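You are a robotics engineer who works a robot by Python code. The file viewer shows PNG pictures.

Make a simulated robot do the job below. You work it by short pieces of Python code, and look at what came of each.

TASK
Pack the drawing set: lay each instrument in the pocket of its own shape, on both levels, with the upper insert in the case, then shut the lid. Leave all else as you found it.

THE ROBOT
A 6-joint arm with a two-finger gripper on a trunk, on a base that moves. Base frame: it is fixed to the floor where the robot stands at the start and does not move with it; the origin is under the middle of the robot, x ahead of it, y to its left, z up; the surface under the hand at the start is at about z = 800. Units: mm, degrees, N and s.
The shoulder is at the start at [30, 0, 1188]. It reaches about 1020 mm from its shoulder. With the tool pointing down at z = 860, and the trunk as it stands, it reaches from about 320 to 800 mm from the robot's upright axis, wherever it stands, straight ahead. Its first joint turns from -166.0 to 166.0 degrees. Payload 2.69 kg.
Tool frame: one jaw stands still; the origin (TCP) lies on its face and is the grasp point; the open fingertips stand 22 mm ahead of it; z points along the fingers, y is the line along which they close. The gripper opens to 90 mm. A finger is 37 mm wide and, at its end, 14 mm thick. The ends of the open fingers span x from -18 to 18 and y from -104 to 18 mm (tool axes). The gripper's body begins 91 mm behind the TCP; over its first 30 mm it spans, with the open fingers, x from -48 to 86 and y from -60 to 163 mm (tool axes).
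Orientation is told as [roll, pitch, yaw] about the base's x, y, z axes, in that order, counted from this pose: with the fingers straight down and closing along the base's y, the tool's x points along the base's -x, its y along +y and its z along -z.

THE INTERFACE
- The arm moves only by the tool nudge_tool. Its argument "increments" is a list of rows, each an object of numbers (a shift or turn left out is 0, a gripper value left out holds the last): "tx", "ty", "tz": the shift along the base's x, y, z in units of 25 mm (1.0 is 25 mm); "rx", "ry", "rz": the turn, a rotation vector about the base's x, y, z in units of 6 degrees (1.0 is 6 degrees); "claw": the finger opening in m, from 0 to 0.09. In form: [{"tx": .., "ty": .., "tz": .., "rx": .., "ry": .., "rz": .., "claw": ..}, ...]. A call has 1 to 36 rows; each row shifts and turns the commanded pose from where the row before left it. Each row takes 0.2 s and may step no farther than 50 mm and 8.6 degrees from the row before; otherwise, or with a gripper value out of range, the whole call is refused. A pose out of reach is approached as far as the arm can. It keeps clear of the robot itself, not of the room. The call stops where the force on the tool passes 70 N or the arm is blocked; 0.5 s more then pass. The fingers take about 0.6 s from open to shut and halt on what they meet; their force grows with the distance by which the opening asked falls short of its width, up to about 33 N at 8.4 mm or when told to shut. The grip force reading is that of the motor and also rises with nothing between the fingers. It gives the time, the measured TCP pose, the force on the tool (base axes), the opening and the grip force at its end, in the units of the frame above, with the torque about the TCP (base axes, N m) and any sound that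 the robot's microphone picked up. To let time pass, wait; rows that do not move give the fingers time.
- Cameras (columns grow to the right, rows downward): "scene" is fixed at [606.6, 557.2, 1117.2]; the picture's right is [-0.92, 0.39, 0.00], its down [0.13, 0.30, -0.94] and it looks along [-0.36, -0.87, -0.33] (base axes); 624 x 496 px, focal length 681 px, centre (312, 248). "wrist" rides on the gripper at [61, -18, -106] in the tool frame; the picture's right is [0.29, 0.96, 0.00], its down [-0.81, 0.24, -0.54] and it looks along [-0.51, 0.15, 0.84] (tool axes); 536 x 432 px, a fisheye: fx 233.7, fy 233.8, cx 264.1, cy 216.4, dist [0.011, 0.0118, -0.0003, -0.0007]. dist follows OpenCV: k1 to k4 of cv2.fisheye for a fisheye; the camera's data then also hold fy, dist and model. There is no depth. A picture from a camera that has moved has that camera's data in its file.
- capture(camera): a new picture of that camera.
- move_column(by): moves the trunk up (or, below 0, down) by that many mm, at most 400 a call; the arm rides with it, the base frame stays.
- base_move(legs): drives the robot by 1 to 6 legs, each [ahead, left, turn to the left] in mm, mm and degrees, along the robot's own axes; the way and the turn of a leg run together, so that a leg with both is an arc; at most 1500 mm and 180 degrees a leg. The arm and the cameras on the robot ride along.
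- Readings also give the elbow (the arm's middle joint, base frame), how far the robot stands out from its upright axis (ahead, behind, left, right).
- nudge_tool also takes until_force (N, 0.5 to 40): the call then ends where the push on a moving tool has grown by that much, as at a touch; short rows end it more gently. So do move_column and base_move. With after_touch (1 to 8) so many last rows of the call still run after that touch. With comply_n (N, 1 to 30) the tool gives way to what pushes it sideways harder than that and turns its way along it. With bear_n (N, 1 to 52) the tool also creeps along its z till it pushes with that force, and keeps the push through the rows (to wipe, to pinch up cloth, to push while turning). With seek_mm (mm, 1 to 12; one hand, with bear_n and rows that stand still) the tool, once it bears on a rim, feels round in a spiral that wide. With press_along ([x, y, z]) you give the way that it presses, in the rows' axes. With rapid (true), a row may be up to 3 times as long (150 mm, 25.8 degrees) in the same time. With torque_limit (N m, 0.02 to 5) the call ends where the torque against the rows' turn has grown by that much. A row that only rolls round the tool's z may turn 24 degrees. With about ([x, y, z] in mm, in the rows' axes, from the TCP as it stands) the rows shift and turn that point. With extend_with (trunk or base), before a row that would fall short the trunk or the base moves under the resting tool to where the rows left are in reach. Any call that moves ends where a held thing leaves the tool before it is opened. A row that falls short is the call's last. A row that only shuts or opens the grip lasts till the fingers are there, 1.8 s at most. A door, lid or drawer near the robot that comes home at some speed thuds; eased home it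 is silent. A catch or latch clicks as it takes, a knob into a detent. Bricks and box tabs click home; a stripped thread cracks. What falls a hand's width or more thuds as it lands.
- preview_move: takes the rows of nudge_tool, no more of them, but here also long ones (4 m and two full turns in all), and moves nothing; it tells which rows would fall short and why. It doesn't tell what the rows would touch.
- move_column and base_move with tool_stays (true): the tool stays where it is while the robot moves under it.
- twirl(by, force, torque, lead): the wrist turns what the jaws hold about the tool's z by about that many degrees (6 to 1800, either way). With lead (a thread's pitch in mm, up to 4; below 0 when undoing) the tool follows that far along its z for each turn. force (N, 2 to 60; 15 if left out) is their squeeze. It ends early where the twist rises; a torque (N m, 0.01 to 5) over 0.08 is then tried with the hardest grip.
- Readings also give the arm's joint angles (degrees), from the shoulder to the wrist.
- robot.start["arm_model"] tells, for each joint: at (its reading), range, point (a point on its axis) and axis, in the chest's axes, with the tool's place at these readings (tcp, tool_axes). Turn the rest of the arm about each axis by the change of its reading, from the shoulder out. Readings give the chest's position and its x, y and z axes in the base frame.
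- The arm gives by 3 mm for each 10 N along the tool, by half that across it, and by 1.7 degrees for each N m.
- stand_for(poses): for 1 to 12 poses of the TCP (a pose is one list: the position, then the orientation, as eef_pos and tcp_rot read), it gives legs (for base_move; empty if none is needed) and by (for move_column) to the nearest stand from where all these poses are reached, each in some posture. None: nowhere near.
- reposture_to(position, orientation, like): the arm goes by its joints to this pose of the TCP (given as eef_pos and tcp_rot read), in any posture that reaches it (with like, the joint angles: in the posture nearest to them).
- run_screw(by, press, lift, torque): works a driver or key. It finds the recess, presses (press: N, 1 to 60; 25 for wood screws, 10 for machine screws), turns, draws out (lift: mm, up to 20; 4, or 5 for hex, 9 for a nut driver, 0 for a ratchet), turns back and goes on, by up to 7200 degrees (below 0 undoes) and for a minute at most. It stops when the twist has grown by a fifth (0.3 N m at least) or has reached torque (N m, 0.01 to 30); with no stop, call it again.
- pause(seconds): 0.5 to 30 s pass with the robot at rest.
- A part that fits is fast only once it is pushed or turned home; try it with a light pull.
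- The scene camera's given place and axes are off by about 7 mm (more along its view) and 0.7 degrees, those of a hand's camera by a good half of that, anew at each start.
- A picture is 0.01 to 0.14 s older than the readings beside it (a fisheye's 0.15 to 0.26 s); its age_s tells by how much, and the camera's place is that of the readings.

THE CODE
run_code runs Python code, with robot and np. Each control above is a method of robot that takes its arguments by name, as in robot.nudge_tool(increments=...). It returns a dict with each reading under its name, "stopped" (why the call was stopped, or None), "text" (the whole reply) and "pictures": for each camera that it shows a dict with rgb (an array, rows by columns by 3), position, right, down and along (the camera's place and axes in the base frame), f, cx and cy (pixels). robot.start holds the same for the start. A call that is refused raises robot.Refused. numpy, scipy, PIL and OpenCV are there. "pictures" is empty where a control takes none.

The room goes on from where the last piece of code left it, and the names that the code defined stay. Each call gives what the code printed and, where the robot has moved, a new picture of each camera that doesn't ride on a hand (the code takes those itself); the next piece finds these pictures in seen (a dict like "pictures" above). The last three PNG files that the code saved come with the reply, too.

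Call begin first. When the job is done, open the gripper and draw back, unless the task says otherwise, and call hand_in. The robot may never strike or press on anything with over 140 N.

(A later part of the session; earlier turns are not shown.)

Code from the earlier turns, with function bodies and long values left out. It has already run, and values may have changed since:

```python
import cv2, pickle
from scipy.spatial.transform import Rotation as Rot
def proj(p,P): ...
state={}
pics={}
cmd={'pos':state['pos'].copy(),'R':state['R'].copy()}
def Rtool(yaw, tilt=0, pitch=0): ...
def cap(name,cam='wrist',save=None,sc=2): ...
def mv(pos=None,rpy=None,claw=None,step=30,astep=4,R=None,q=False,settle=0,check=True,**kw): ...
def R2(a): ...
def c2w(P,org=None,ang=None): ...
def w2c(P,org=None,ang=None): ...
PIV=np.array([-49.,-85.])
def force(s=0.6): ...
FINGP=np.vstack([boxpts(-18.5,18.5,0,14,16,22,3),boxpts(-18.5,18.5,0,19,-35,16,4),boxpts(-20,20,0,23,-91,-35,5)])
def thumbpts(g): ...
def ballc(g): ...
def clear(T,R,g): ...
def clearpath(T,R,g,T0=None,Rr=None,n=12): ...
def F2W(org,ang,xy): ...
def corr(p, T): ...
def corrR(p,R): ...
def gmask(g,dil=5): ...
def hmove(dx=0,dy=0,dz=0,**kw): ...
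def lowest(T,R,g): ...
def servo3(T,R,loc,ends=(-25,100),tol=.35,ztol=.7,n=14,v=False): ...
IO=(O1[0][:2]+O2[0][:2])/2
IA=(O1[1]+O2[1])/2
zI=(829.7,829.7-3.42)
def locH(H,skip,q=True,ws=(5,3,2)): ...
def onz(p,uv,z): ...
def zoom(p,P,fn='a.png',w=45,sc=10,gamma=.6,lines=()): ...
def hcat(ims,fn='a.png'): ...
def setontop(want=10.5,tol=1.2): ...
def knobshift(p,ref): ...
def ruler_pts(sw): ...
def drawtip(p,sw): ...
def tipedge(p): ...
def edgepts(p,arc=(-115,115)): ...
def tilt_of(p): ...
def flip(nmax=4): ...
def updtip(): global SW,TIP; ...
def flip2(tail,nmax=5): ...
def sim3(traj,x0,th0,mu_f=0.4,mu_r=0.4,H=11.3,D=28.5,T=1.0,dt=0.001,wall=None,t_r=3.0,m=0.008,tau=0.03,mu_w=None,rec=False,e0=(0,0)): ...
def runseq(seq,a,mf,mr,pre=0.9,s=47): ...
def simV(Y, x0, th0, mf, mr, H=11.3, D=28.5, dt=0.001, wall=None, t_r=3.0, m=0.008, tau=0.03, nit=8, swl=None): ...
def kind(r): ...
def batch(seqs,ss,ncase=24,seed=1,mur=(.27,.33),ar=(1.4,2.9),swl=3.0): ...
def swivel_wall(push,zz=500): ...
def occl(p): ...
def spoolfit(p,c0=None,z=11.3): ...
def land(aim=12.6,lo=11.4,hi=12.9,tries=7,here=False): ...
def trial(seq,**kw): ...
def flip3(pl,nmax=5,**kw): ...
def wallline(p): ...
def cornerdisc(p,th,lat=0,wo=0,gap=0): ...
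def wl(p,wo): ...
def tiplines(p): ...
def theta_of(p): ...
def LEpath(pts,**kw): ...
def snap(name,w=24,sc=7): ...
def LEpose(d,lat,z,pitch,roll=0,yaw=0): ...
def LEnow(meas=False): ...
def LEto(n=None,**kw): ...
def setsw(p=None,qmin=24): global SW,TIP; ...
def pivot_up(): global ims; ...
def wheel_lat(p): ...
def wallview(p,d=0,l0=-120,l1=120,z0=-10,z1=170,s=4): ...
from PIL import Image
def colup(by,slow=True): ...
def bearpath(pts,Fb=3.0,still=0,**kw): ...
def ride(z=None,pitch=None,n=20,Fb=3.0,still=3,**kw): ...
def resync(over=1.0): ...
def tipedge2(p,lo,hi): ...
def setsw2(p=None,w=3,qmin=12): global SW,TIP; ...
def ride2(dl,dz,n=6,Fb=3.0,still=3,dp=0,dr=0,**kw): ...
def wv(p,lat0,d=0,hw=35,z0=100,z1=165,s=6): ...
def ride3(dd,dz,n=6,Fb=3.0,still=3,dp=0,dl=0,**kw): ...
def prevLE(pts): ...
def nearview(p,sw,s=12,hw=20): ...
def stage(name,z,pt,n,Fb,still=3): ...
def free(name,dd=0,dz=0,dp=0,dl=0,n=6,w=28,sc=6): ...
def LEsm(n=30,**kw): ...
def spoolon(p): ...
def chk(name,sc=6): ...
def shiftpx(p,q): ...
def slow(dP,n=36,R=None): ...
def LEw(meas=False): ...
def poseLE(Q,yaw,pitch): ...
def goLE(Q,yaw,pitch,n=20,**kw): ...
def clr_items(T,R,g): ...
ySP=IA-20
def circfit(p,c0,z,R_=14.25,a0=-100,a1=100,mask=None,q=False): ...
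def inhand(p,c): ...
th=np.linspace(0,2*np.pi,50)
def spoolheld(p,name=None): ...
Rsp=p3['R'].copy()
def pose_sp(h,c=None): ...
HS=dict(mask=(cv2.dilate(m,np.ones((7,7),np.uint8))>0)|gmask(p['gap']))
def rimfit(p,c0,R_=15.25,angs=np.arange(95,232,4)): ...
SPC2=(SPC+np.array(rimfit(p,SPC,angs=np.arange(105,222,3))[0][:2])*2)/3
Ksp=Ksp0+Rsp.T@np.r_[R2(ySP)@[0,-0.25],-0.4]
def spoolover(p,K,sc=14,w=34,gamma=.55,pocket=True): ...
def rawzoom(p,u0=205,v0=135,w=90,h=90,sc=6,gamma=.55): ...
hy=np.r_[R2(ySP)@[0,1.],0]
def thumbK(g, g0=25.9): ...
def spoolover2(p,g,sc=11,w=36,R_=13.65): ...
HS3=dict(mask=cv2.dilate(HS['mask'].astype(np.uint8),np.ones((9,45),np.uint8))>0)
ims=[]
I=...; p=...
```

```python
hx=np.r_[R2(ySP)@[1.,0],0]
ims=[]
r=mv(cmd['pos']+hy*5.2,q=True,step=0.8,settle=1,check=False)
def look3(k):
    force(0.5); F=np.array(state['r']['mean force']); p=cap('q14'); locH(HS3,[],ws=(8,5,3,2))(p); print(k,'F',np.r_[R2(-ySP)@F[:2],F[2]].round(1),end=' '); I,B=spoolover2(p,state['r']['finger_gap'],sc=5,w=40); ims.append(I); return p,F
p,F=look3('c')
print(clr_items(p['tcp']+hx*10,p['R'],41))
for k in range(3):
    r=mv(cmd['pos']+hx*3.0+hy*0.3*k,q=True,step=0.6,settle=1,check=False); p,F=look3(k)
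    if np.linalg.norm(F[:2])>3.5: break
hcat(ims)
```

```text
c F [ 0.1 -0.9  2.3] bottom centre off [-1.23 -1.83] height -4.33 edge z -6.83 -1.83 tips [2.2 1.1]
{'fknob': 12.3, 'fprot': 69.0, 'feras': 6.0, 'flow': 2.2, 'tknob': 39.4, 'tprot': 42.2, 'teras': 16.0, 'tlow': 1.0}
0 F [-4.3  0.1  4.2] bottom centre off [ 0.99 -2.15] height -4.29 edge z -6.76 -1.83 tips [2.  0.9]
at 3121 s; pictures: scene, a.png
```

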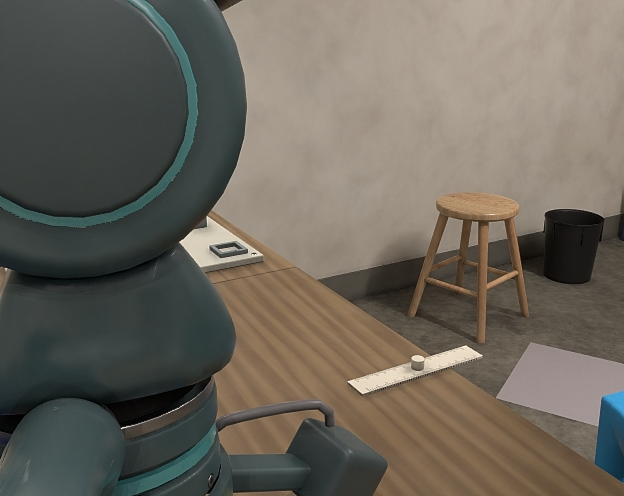

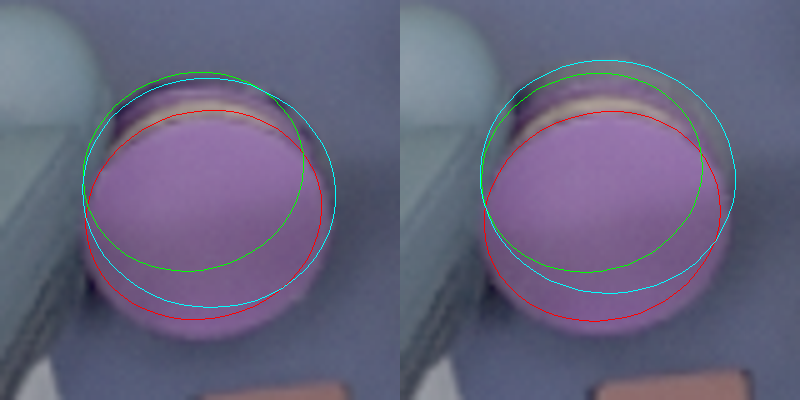

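```python
r=mv(cmd['pos']-hx*2.2+hy*1.0,q=True,step=0.8,settle=1,check=False)
hmove(dz=12,step=2); ims=[]; p,F=look3('up')
def thumbang(g,g0=25.9): return np.degrees(np.arctan2(*(ballc(g)-PIV)[::-1])-np.arctan2(*(ballc(g0)-PIV)[::-1]))
def thumbR(g):
    return Rot.from_rotvec([np.radians(thumbang(g)),0,0]).as_matrix()
PV0=Ksp+Rsp.T@np.r_[R2(IA)@[0.6,0.5]+R2(ySP)@[0,-13.0],-0.75]   # the caught point of the upper flange, tool frame at gap 25.9
def pivot(g): P0=np.r_[0,PIV]; return P0+thumbR(g)@(PV0-P0)
Rh=pose_sp(0)[1]
def pose_pv(g,al,ez=-3.4,ey=14.3,dx=0):
    # tool pose that puts the spool's free bottom edge at ey along the hand's y from the pocket's centre, at height ez, the spool tilted by al
    a=np.radians(al); P=np.r_[F2W(IO,IA,SPC2),zI[0]]+hx*dx+hy*(ey-26.65*np.cos(a)+10.55*np.sin(a))+[0,0,ez+26.65*np.sin(a)+10.55*np.cos(a)]
    return P-Rh@pivot(g)
def clr2(T,R,g):
    o=clr_items(T,R,g-3); W=np.vstack([FINGP,thumbpts(g)])@R.T+T; Q=np.c_[w2c(W,IO,IA),W[:,2]-zI[0]]
    dr=np.linalg.norm(Q[:,:2]-KG,axis=1)-6.5; dz=Q[:,2]-10; o['green']=round(float(np.where((dr>0)&(dz>0),np.hypot(dr,dz),np.maximum(dr,dz)).min()),1)
    o['tlow']=round(lowest(T,R,g)[1]-zI[0],1); o.update({k:round(float(v)) for k,v in clear(T,R,g)[0].items() if v<40}); return o
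KG=w2c(onz(pics['q6'],np.array([[330.,208.]]),zI[0]+10)[0,:2],IO,IA); print('green knob',KG)
for g in (41.8,55,70,80):
    print(g,round(thumbang(g),1))
    for al in (abs(thumbang(g))-6,0): print('   ',round(al),clr2(pose_pv(g,al),Rh,g))
hcat(ims)
```

```text
up F [-0.3 -0.1 -0.2] bottom centre off [ 0.43 -1.36] height 6.62 edge z 4.16 9.07 tips [13.2 11.9]
green knob [51.78687572 32.16544982]
41.8 9.9
    4 {'fknob': 3.1, 'fprot': 64.0, 'feras': 10.5, 'flow': 3.3, 'tknob': 32.1, 'tprot': 32.6, 'teras': 16.7, 'tlow': np.float64(1.5), 'green': 25.4, 'lid': 21}
    0 {'fknob': 3.0, 'fprot': 63.3, 'feras': 9.7, 'flow': 1.5, 'tknob': 32.9, 'tprot': 32.6, 'teras': 17.2, 'tlow': np.float64(-0.3), 'green': 26.1, 'lid': 20}
55 18.2
    12 {'fknob': 11.9, 'fprot': 77.3, 'feras': 25.9, 'flow': 8.7, 'tknob': 29.8, 'tprot': 33.2, 'teras': 15.8, 'tlow': np.float64(6.5), 'green': 12.1, 'lid': 17}
    0 {'fknob': 9.1, 'fprot': 74.4, 'feras': 22.6, 'flow': 3.3, 'tknob': 32.4, 'tprot': 32.6, 'teras': 16.9, 'tlow': np.float64(1.2), 'green': 12.6, 'lid': 16}
70 28.0
    22 {'fknob': 29.6, 'fprot': 94.6, 'feras': 44.4, 'flow': 12.2, 'tknob': 26.4, 'tprot': 35.4, 'teras': 15.1, 'tlow': np.float64(12.4), 'green': 3.4, 'lid': 13}
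    0 {'fknob': 22.9, 'fprot': 88.3, 'feras': 37.7, 'flow': 2.9, 'tknob': 31.5, 'tprot': 32.8, 'teras': 16.2, 'tlow': np.float64(3.2), 'green': 0.2, 'lid': 11}
80 34.8
    29 {'fknob': 42.6, 'fprot': 106.9, 'feras': 57.1, 'flow': 12.6, 'tknob': 24.1, 'tprot': 36.8, 'teras': 15.2, 'tlow': np.float64(15.4), 'green': 2.6, 'lid': 12}
    0 {'fknob': 33.0, 'fprot': 97.9, 'feras': 47.8, 'flow': 1.0, 'tknob': 30.9, 'tprot': 32.8, 'teras': 15.8, 'tlow': np.float64(3.9), 'green': -5.6, 'lid': 10}
at 3125 s; pictures: scene, a.png
```

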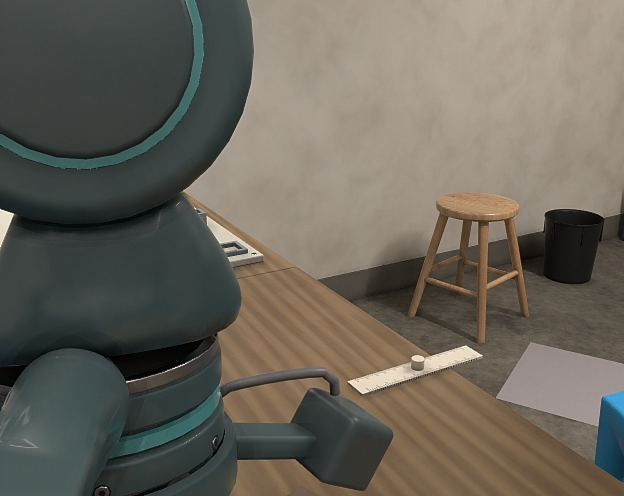

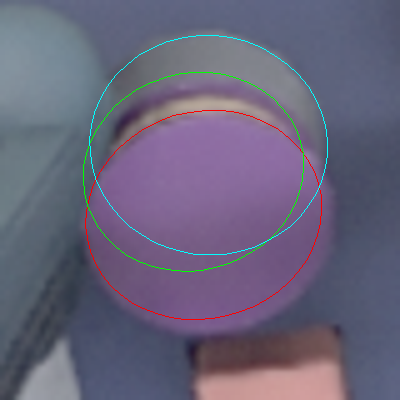

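```python
yP=IA-5; Rh=Rtool(yP,11.5); hx=np.r_[R2(yP)@[1.,0],0]; hy=np.r_[R2(yP)@[0,1.],0]; gP=78
for al in (24,12,0): print(al,clr2(pose_pv(gP,al),Rh,gP))
hmove(dz=36,step=5)
T=pose_pv(gP,24,ez=22); print(T,cmd['pos'],clearpath(T,Rh,gP))
T0=cmd['pos'].copy(); Rr=cmd['R'].copy(); rv=Rot.from_matrix(Rh@Rr.T).as_rotvec()
for k in range(1,7):
    s=k/6; g=41.5+(gP-41.5)*s; Tk=T0+(T-T0)*s; Rk=Rot.from_rotvec(rv*s).as_matrix()@Rr
    assert lowest(Tk,Rk,g)[1]>zI[0]+25
    mv(Tk,R=Rk,claw=g,step=3,astep=1.3,q=True,check=False)
force(0.6); p=cap('q15',save='w.png'); print(state['r']['finger_gap'],state['r']['ft_force'])
```

```text
24 {'fknob': 31.4, 'fprot': 90.6, 'feras': 63.3, 'flow': 16.7, 'tknob': 29.6, 'tprot': 38.8, 'teras': 11.4, 'tlow': np.float64(13.4), 'green': 15.7}
12 {'fknob': 26.8, 'fprot': 86.6, 'feras': 58.7, 'flow': 12.1, 'tknob': 33.0, 'tprot': 38.0, 'teras': 10.1, 'tlow': np.float64(8.8), 'green': 14.1}
0 {'fknob': 23.0, 'fprot': 83.4, 'feras': 55.0, 'flow': 6.8, 'tknob': 35.7, 'tprot': 37.9, 'teras': 9.8, 'tlow': np.float64(3.5), 'green': 14.0}
[595.60586312 448.34884567 893.33936839] [602.98317959 404.11644618 902.8       ] ({}, {})
77.5 [-0.1, 0.0, 0.0]
at 3133 s; pictures: scene, w.png
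```

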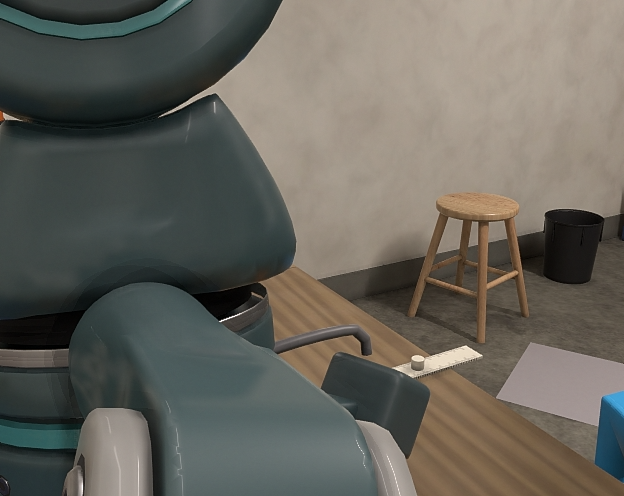

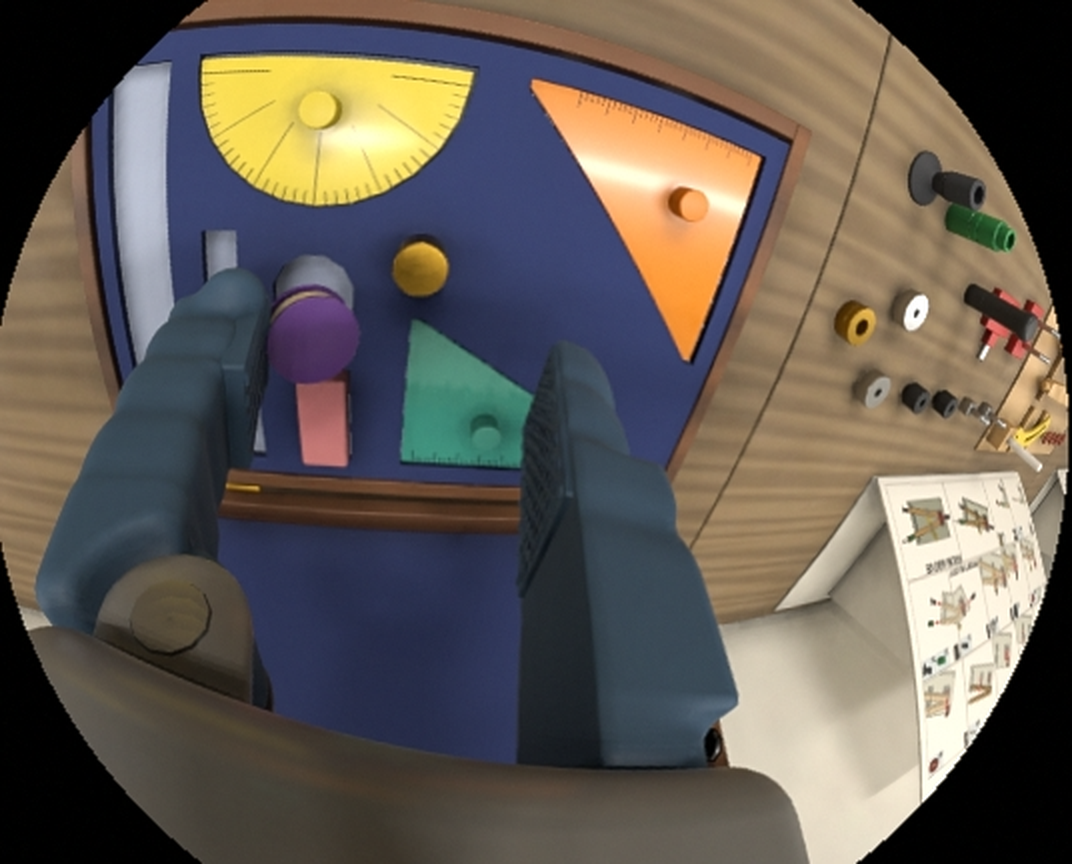

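```python
def spoolcirc(p,g,al,dx=0,dy=0,dz=0,R_=13.65):
    P=p['tcp']+p['R']@pivot(g)+hx*dx+hy*dy+[0,0,dz]; a=np.radians(al); e=hy*np.cos(a)-np.array([0,0,1.])*np.sin(a); n=hy*np.sin(a)+np.array([0,0,1.])*np.cos(a)
    K=P+13*e+0.75*n; C=R_*(np.outer(np.cos(th),hx)+np.outer(np.sin(th),e))
    return K,K+C,K+C-11.3*n
def over3(p,g,al,dx=0,dy=0,dz=0,sc=8,w=34):
    K,A,B=spoolcirc(p,g,al,dx,dy,dz); L=[(A,(255,0,0)),(B,(0,255,0)),(np.c_[c2w(SPC2+15.25*np.c_[np.cos(th),np.sin(th)],IO,IA),0*th+zI[0]],(0,255,255))]
    return zoom(p,K-[0,0,4],fn=None,w=w,sc=sc,gamma=.6,lines=L)
def locW(p,q=True):
    m=np.zeros((432,536),np.uint8); K,A,B=spoolcirc(p,state['r']['finger_gap'],15,R_=17); cv2.fillConvexPoly(m,cv2.convexHull(proj(p,np.vstack([A,B])).astype(np.int32)),1)
    return locH(dict(mask=(m>0)|gmask(p['gap'])),[],q=q,ws=(8,5,3,2))(p)
locW(p,q=False)
hcat([over3(p,77.5,al) for al in (12,20,28)])
```

```text
loc n 61 inl 61 med 0.07 dv [-0.81  0.77 -0.12  0.22 -0.    0.09] sd [0.48 0.35 1.12] TCP [594.39 448.27 892.48]
at 3133 s; pictures: a.png
```

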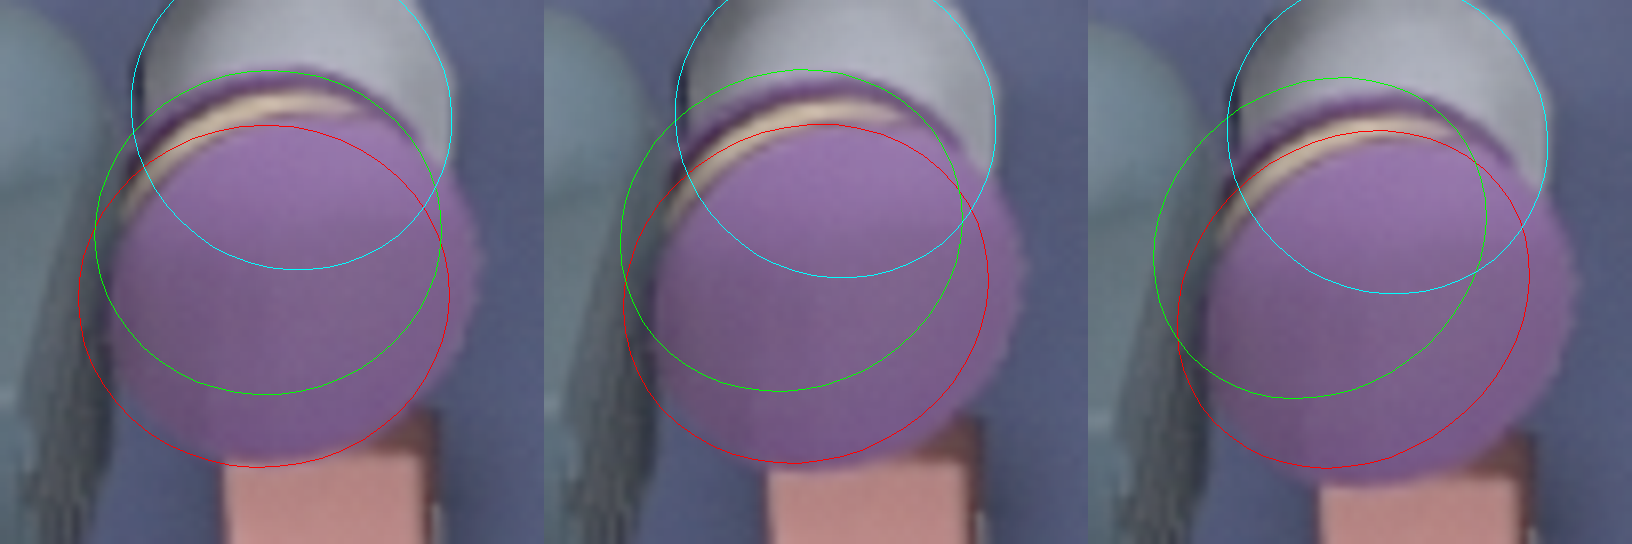

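```python
DY=2.6; AL=18; gP=77.5
def posep(al,ez=-3.4,ey=13.9): return pose_pv(gP,al,ez,ey-DY)
T=posep(AL,ez=6); mv(corr(p,T),R=corrR(p,Rh),q=True,settle=2,step=4,check=False)
p=servo3(T,Rh,locW,ends=(0,),tol=.6,ztol=1.0,n=5)
T=posep(AL,ez=1); mv(corr(p,T),q=True,settle=2,step=2,check=False)
p=servo3(T,Rh,locW,ends=(0,),tol=.45,ztol=1.0,n=6)
hcat([over3(p,gP,al,dy=DY) for al in (14,18,22)])
```

```text
servo 2 worst 0.41 [-0.41  0.18  0.  ] [ 0.14 -0.22 -0.03] F [-1.3, -0.9, -0.6]
  servo 1 worst 0.44 [-0.22  0.38  0.36] [ 0.11 -0.22 -0.04] F [0.3, 0.0, -0.4]
at 3138 s; pictures: scene, a.png
```

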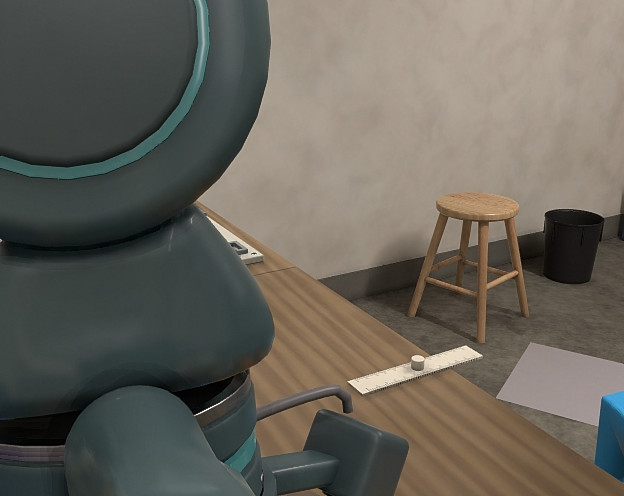

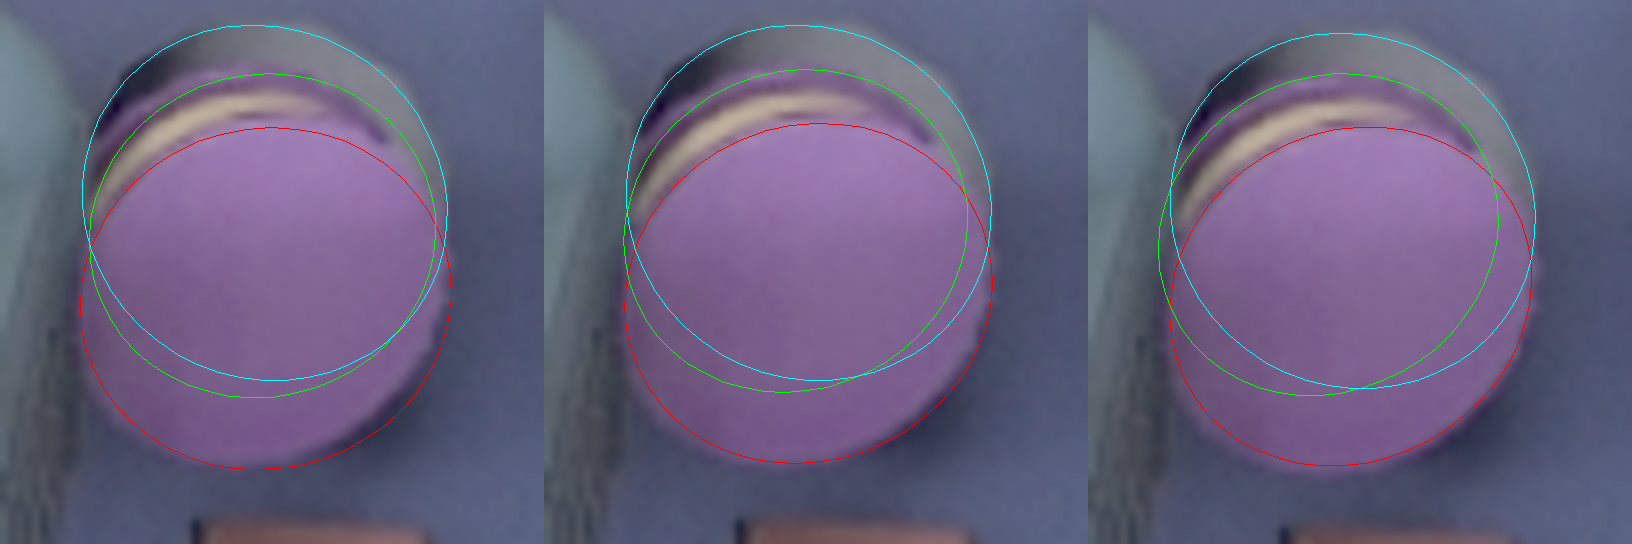

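```python
ims=[]; Tprev=T.copy(); p0=p
def stepto(Tn,al,tag):
    global Tprev
    mv(cmd['pos']+(Tn-Tprev),q=True,step=0.7,settle=1,check=False); Tprev=Tn.copy()
    force(0.5); F=np.array(state['r']['mean force']); p=cap('q16'); locW(p)
    print(tag,'F',np.r_[R2(-yP)@F[:2],F[2]].round(1),'lag',(p['tcp']-Tn).round(1),'tips',np.round(np.array(lowest(p['tcp'],p['R'],gP))-zI[0],1)); ims.append(over3(p,gP,al,dy=DY,sc=5)); return p,F
for al in (18,13,8,4,0):
    p,F=stepto(posep(al),al,al)
    if F[2]>9 or np.linalg.norm(F[:2])>4: break
hcat(ims)
```

```text
18 F [-0.2 -0.3 -0. ] lag [-0.  -0.5  0.7] tips [15.2 12. ]
13 F [0.  0.5 0.6] lag [-1.8  0.3  1.3] tips [13.8 10.6]
8 F [ 0.  -0.5  0.6] lag [-1.   0.6  0.6] tips [11.   7.9]
4 F [-0.3  0.3  0.2] lag [-1.5 -0.6  0.8] tips [9.4 6.1]
0 F [ 1.1 -0.3  1.5] lag [-0.5 -0.5  1.1] tips [7.9 4.6]
at 3146 s; pictures: scene, a.png
```

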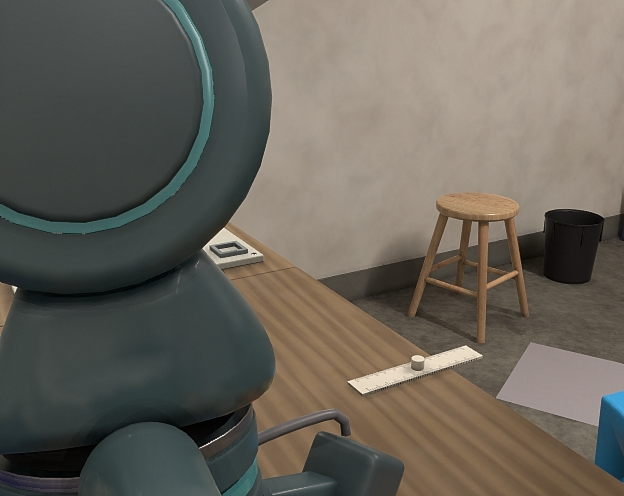

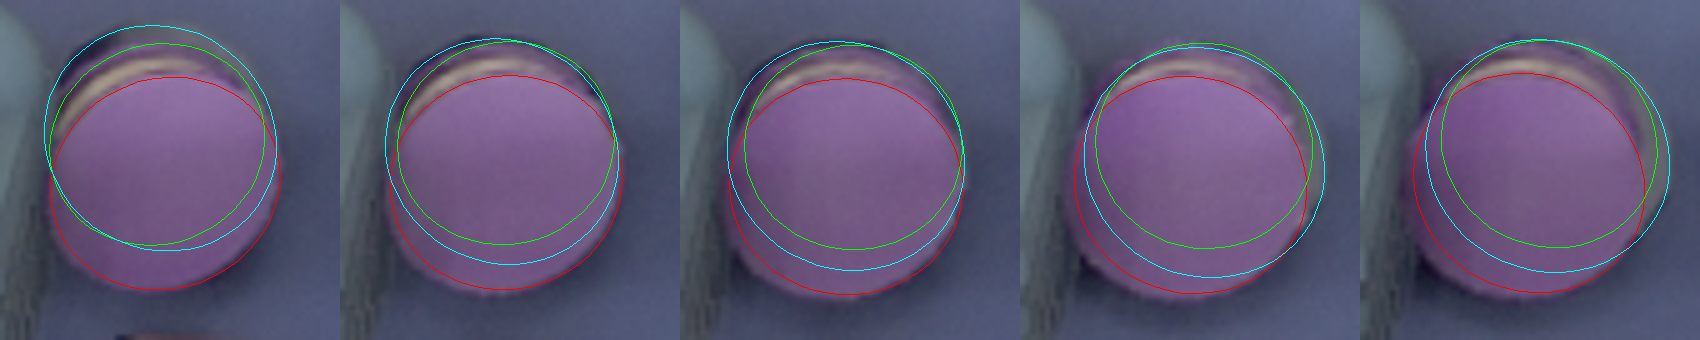

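```python
ims=[]
Tb=posep(0)+hy*1.4+hx*0.6
p,F=stepto(Tb+[0,0,0.5],0,'c')
for k in range(1,8):
    p,F=stepto(Tb+[0,0,-0.9*k],0,k)
    if F[2]>11 or np.linalg.norm(F[:2])>5: break
hcat(ims[:1]+ims[-4:])
```

```text
c F [-0.2  0.5  0.1] lag [-0.  -0.8  0.6] tips [7.9 4.4]
1 F [-0.  -0.2  0. ] lag [-0.6 -0.7  2.3] tips [8.2 4.4]
2 F [-0.3 -0.5  1. ] lag [-0.4 -0.2  1.7] tips [6.6 3.4]
3 F [ 0.2 -0.1  5.2] lag [-0.5 -0.2  1.8] tips [5.9 3.5]
4 F [-0.8 -0.5  5.3] lag [-0.4  0.4  2.5] tips [5.7 3.4]
5 F [-0.4  0.3  6.6] lag [-0.5  0.1  3.3] tips [5.5 3.4]
6 F [-0.7  0.6  6.2] lag [-0.4  0.1  4.1] tips [5.5 3.4]
7 F [-0.6  1.1  8.3] lag [-0.5  0.1  4.6] tips [5.  3.3]
at 3156 s; pictures: scene, a.png
```

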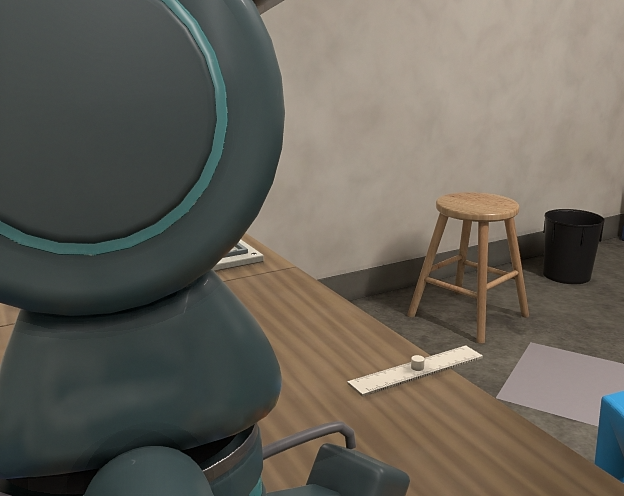

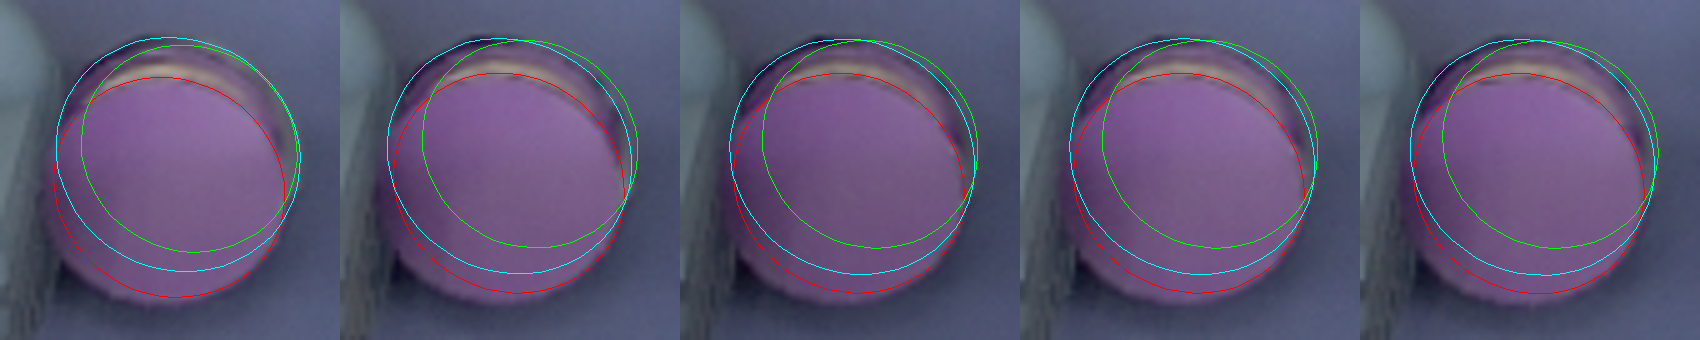

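```python
ims=[]; Tc=Tprev.copy()
for k in range(1,7):
    p,F=stepto(Tc-hy*1.5*k,0,k); print('    raw tcp',state['r']['eef_pos'],'gap',state['r']['finger_gap'])
    if np.linalg.norm(F[:2])>6.5 or (k>2 and F[2]<1.5 and np.linalg.norm(F[:2])<1): break
hcat(ims[-5:])
```

```text
1 F [0.2 3.  9. ] lag [-0.5  1.1  4.5] tips [5.  3.3]
    raw tcp [595.3, 438.2, 856.3] gap 77.4
2 F [-0.5  2.5  9.4] lag [-0.4  2.5  4.5] tips [5.  3.3]
    raw tcp [596.6, 437.7, 857.1] gap 77.4
3 F [-1.   4.3 10.2] lag [-0.2  3.4  4.7] tips [5.1 3.5]
    raw tcp [596.9, 435.8, 857.3] gap 76.8
4 F [-1.3  6.2  9.6] lag [-0.3  3.9  4.9] tips [5.3 3.5]
    raw tcp [597.1, 434.8, 857.7] gap 76.1
5 F [-1.1  7.  10.7] lag [-0.3  4.3  4.9] tips [5.4 3.6]
    raw tcp [596.9, 433.9, 857.2] gap 76.1
at 3163 s; pictures: scene, a.png
```

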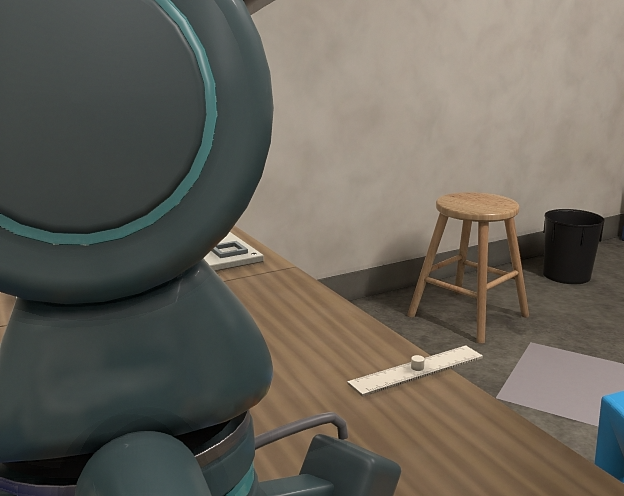

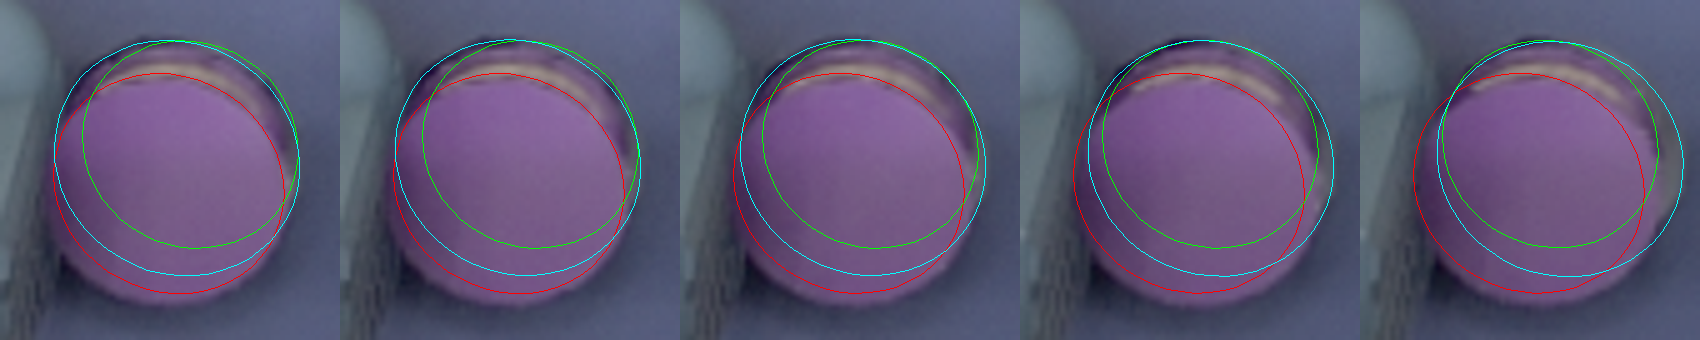

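```python
ims=[]; Tc=Tprev.copy()
p,F=stepto(Tc+hy*1.5+[0,0,2.0],0,'a'); print('    gap',state['r']['finger_gap'],state['r']['torque'])
p,F=stepto(Tc+hy*1.5+[0,0,3.5],0,'b'); print('    gap',state['r']['finger_gap'],state['r']['torque'])
def seat_over(p,sc=11,w=34,c=None,gamma=.55):
    c=SPC2 if c is None else c; L=[]
    for z,r_,col in ((zI[1]+11.3,13.65,(255,0,0)),(zI[0],15.25,(0,255,255))): L.append((np.c_[c2w((c if r_<15 else SPC2)+r_*np.c_[np.cos(th),np.sin(th)],IO,IA),0*th+z],col))
    return zoom(p,np.r_[F2W(IO,IA,SPC2+[0,-6]),zI[0]+4],fn=None,w=w,sc=sc,gamma=gamma,lines=L)
hcat([seat_over(p,w=42,sc=10,c=SPC2+[0,-1.5]),rawzoom(p,100,105,84,84,10)])
```

```text
a F [-0.6  3.   6.4] lag [-0.2  3.7  3.1] tips [5.6 3.4]
    gap 76.7 [-0.46, -0.01, -0.07]
b F [0.  2.1 2.7] lag [-0.   3.2  2.3] tips [6.3 3.3]
    gap 77.1 [-0.23, -0.01, 0.02]
at 3166 s; pictures: scene, a.png
```

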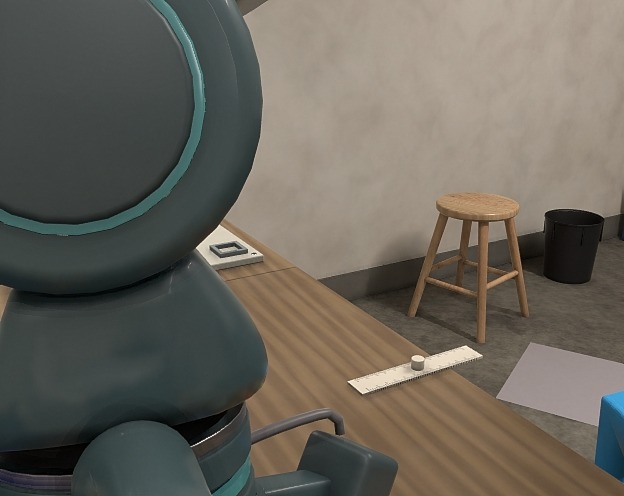

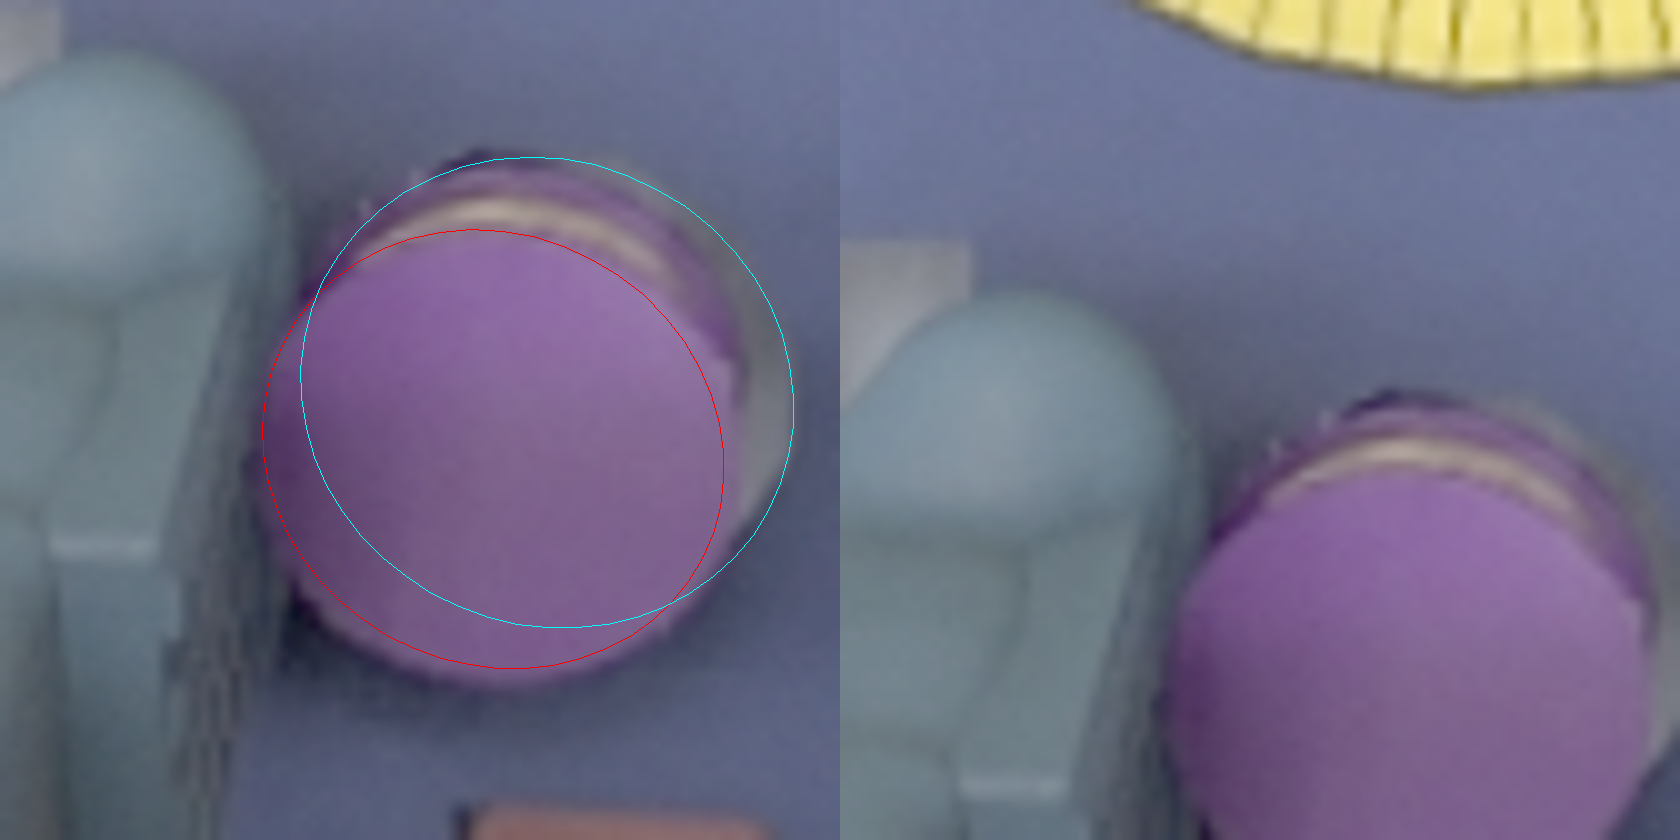

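```python
ims=[]; Tc=Tprev.copy(); S_=[]
p,F=stepto(Tc+[0,0,1.3],0,'c'); print('    gap',state['r']['finger_gap'],state['r']['torque'],state['r']['eef_pos']); S_.append(seat_over(p,w=36,sc=6,c=SPC2+[0,-1.5]))
for k in range(1,4):
    p,F=stepto(Tc+[0,0,1.3]-hy*1.3*k,0,k); print('    gap',state['r']['finger_gap'],state['r']['torque'],state['r']['eef_pos']); S_.append(seat_over(p,w=36,sc=6,c=SPC2+[0,-1.5]))
    if np.linalg.norm(F[:2])>5.5: break
hcat(S_)
```

```text
c F [-0.6  0.9  2.2] lag [0.2 2.8 1.5] tips [6.8 3.6]
    gap 77.1 [-0.11, 0.02, -0.07] [596.7, 433.3, 858.1]
1 F [-0.5  0.2  1.2] lag [0.5 1.8 1.2] tips [6.4 3.2]
    gap 77.7 [-0.12, 0.04, -0.05] [597.2, 431.4, 859.4]
2 F [-0.3  0.8  1.6] lag [0.7 1.9 1.1] tips [6.4 3.1]
    gap 77.2 [-0.11, -0.01, -0.03] [598.1, 430.9, 859.3]
3 F [-0.9 -0.1  1.1] lag [0.6 2.2 1.3] tips [6.6 3.3]
    gap 77.5 [-0.14, 0.05, -0.07] [597.6, 429.9, 859.6]
at 3171 s; pictures: scene, a.png
```

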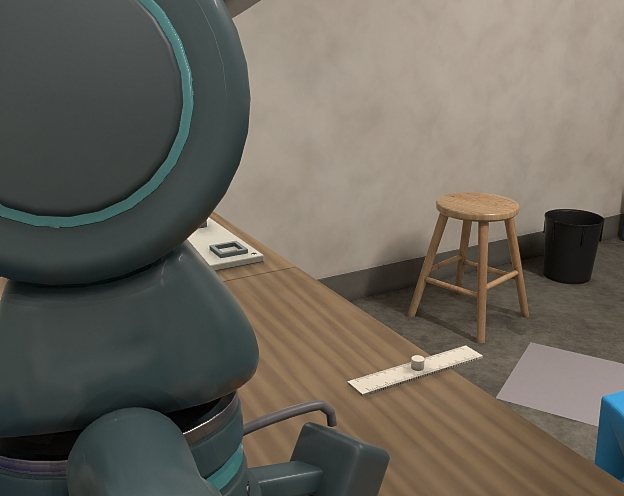

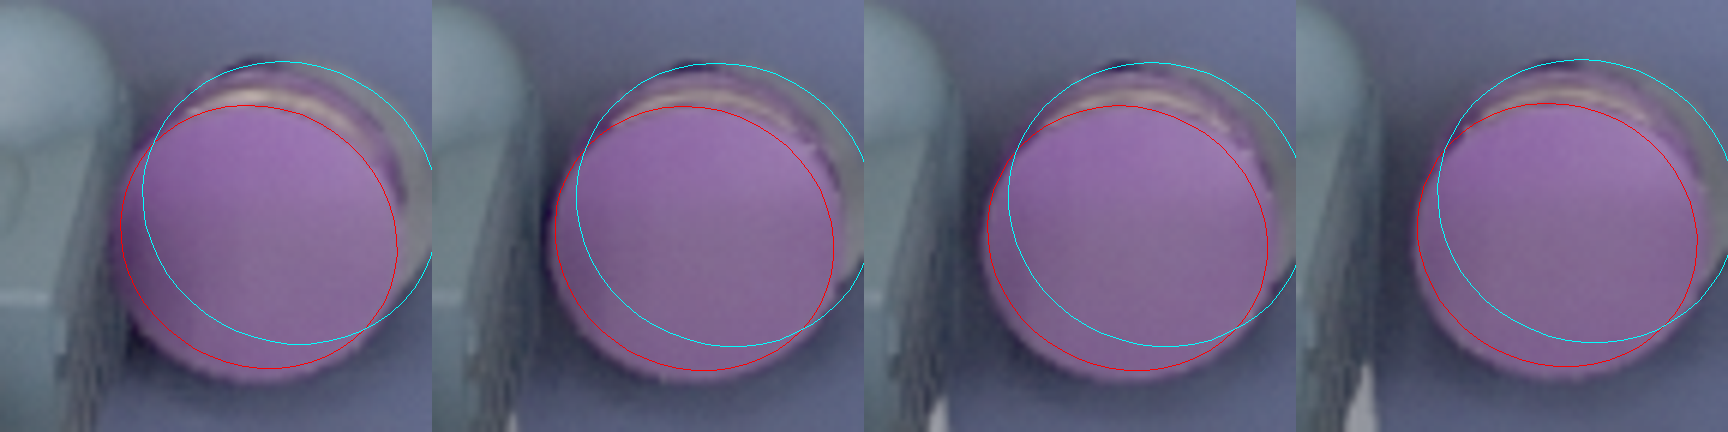

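```python
mv(cmd['pos']-hy*1.5+[0,0,2],q=True,step=1,check=False); hmove(dz=14,step=2.5,settle=0); mv(cmd['pos']+[0,0,18],q=True,step=6,settle=2)
p=cap('q17',save='w.png'); 
msk=np.zeros((432,536),np.uint8); cv2.fillConvexPoly(msk,cv2.convexHull(proj(p,np.c_[c2w(SPC2+19*np.c_[np.cos(th),np.sin(th)],IO,IA),0*th+zI[0]+5]).astype(np.int32)),1)
locH(dict(mask=(msk>0)|gmask(p['gap'])),[],q=False,ws=(8,5,3,2))(p)
seat_over(p,w=32,sc=13,c=SPC2+[0,-1.5]).save('a.png')
```

```text
loc n 99 inl 99 med 0.07 dv [-1.29  2.13 -0.86  0.17 -0.4   0.23] sd [0.44 0.26 0.65] TCP [594.91 430.63 891.54]
at 3174 s; pictures: scene, w.png, a.png
```

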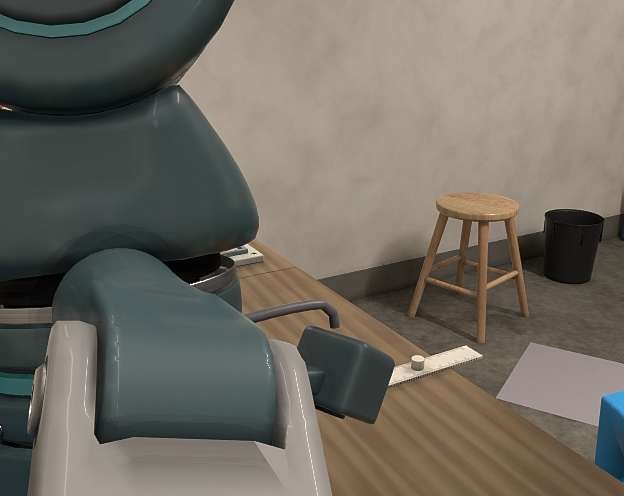

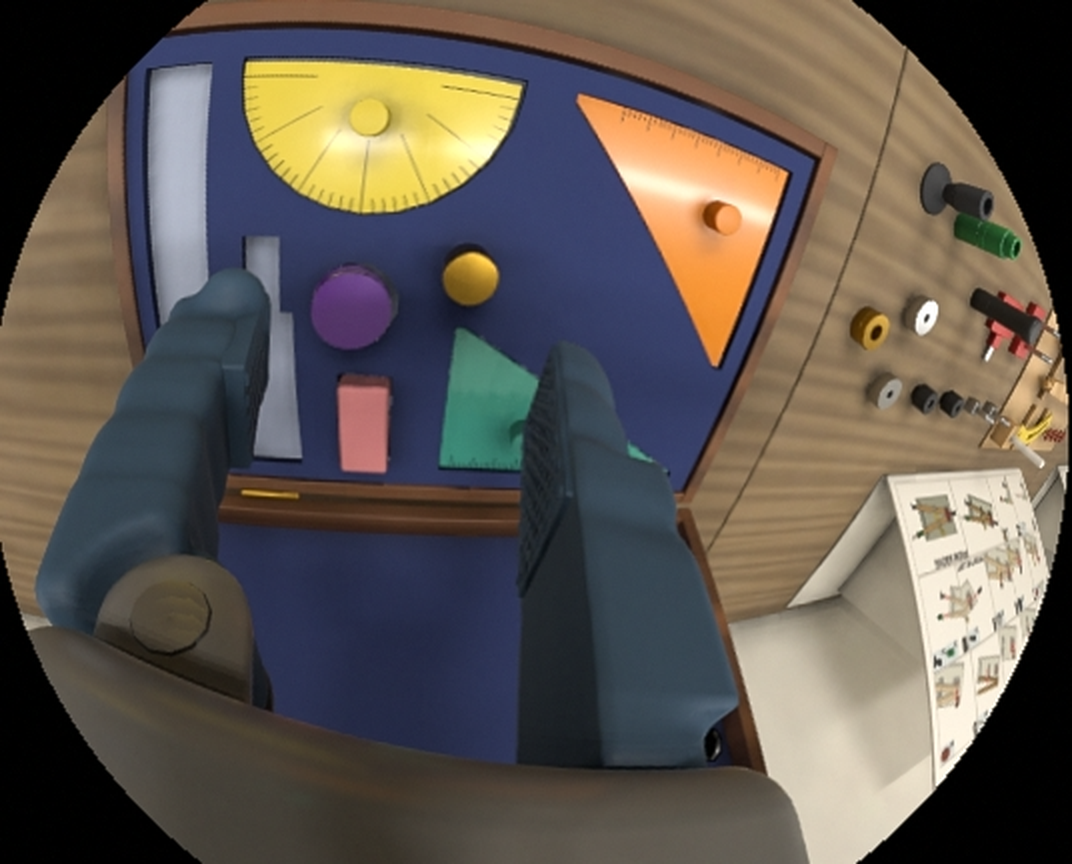

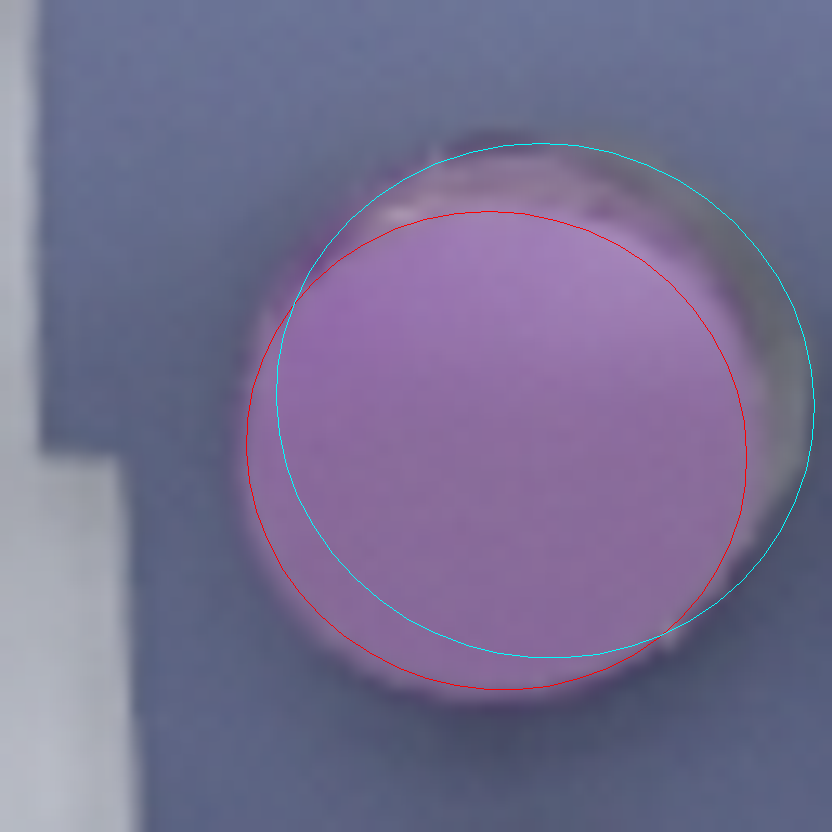

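```python
def locS(p,q=True):
    msk=np.zeros((432,536),np.uint8); cv2.fillConvexPoly(msk,cv2.convexHull(proj(p,np.c_[c2w(SPC2+19*np.c_[np.cos(th),np.sin(th)],IO,IA),0*th+zI[0]+5]).astype(np.int32)),1)
    return locH(dict(mask=(msk>0)|gmask(p['gap'])),[],q=q,ws=(8,5,3,2))(p)
T=Tb-hy*9+[0,0,14]; mv(corr(p,T),R=corrR(p,Rh),q=True,settle=1,step=5,check=False); p=servo3(T,Rh,locS,ends=(0,),tol=.9,ztol=1.2,n=3)
T=Tb-hy*8+[0,0,2.0]; mv(corr(p,T),q=True,settle=2,step=2.5,check=False); p=servo3(T,Rh,locS,ends=(0,),tol=.7,ztol=.8,n=4)
S_=[]; Tprev=T.copy(); ims=[]
for dy in (-4.5,-3,-1.8,-0.8,0.2):
    p,F=stepto(Tb+hy*dy+[0,0,2.0],0,dy); S_.append(seat_over(p,w=36,sc=5,c=SPC2))
    if np.linalg.norm(F[:2])>1.6: break
hcat(S_)
```

```text
servo 0 worst 0.88 [-0.88 -0.29 -0.19] [-0.26 -0.28 -0.13] F [0.4, -0.8, 0.2]
  servo 3 worst 0.39 [ 0.12 -0.31  0.27] [ 0.04 -0.35  0.41] F [0.0, 0.2, 0.2]
-4.5 F [ 0.4 -0.   0.4] lag [-0.2  1.3 -0.2] tips [8.5 5.1]
-3 F [ 0.  -0.   0.1] lag [-0.4  1.9 -0.4] tips [8.3 4.7]
-1.8 F [-0.1  0.2  0.2] lag [ 0.   1.5 -0.2] tips [8.5 5.1]
-0.8 F [ 0.2 -0.  -0. ] lag [ 0.1  1.4 -0.9] tips [7.8 4.4]
0.2 F [ 0.3 -0.  -0.1] lag [ 0.   0.3 -0.9] tips [7.9 4.4]
at 3186 s; pictures: scene, a.png
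```

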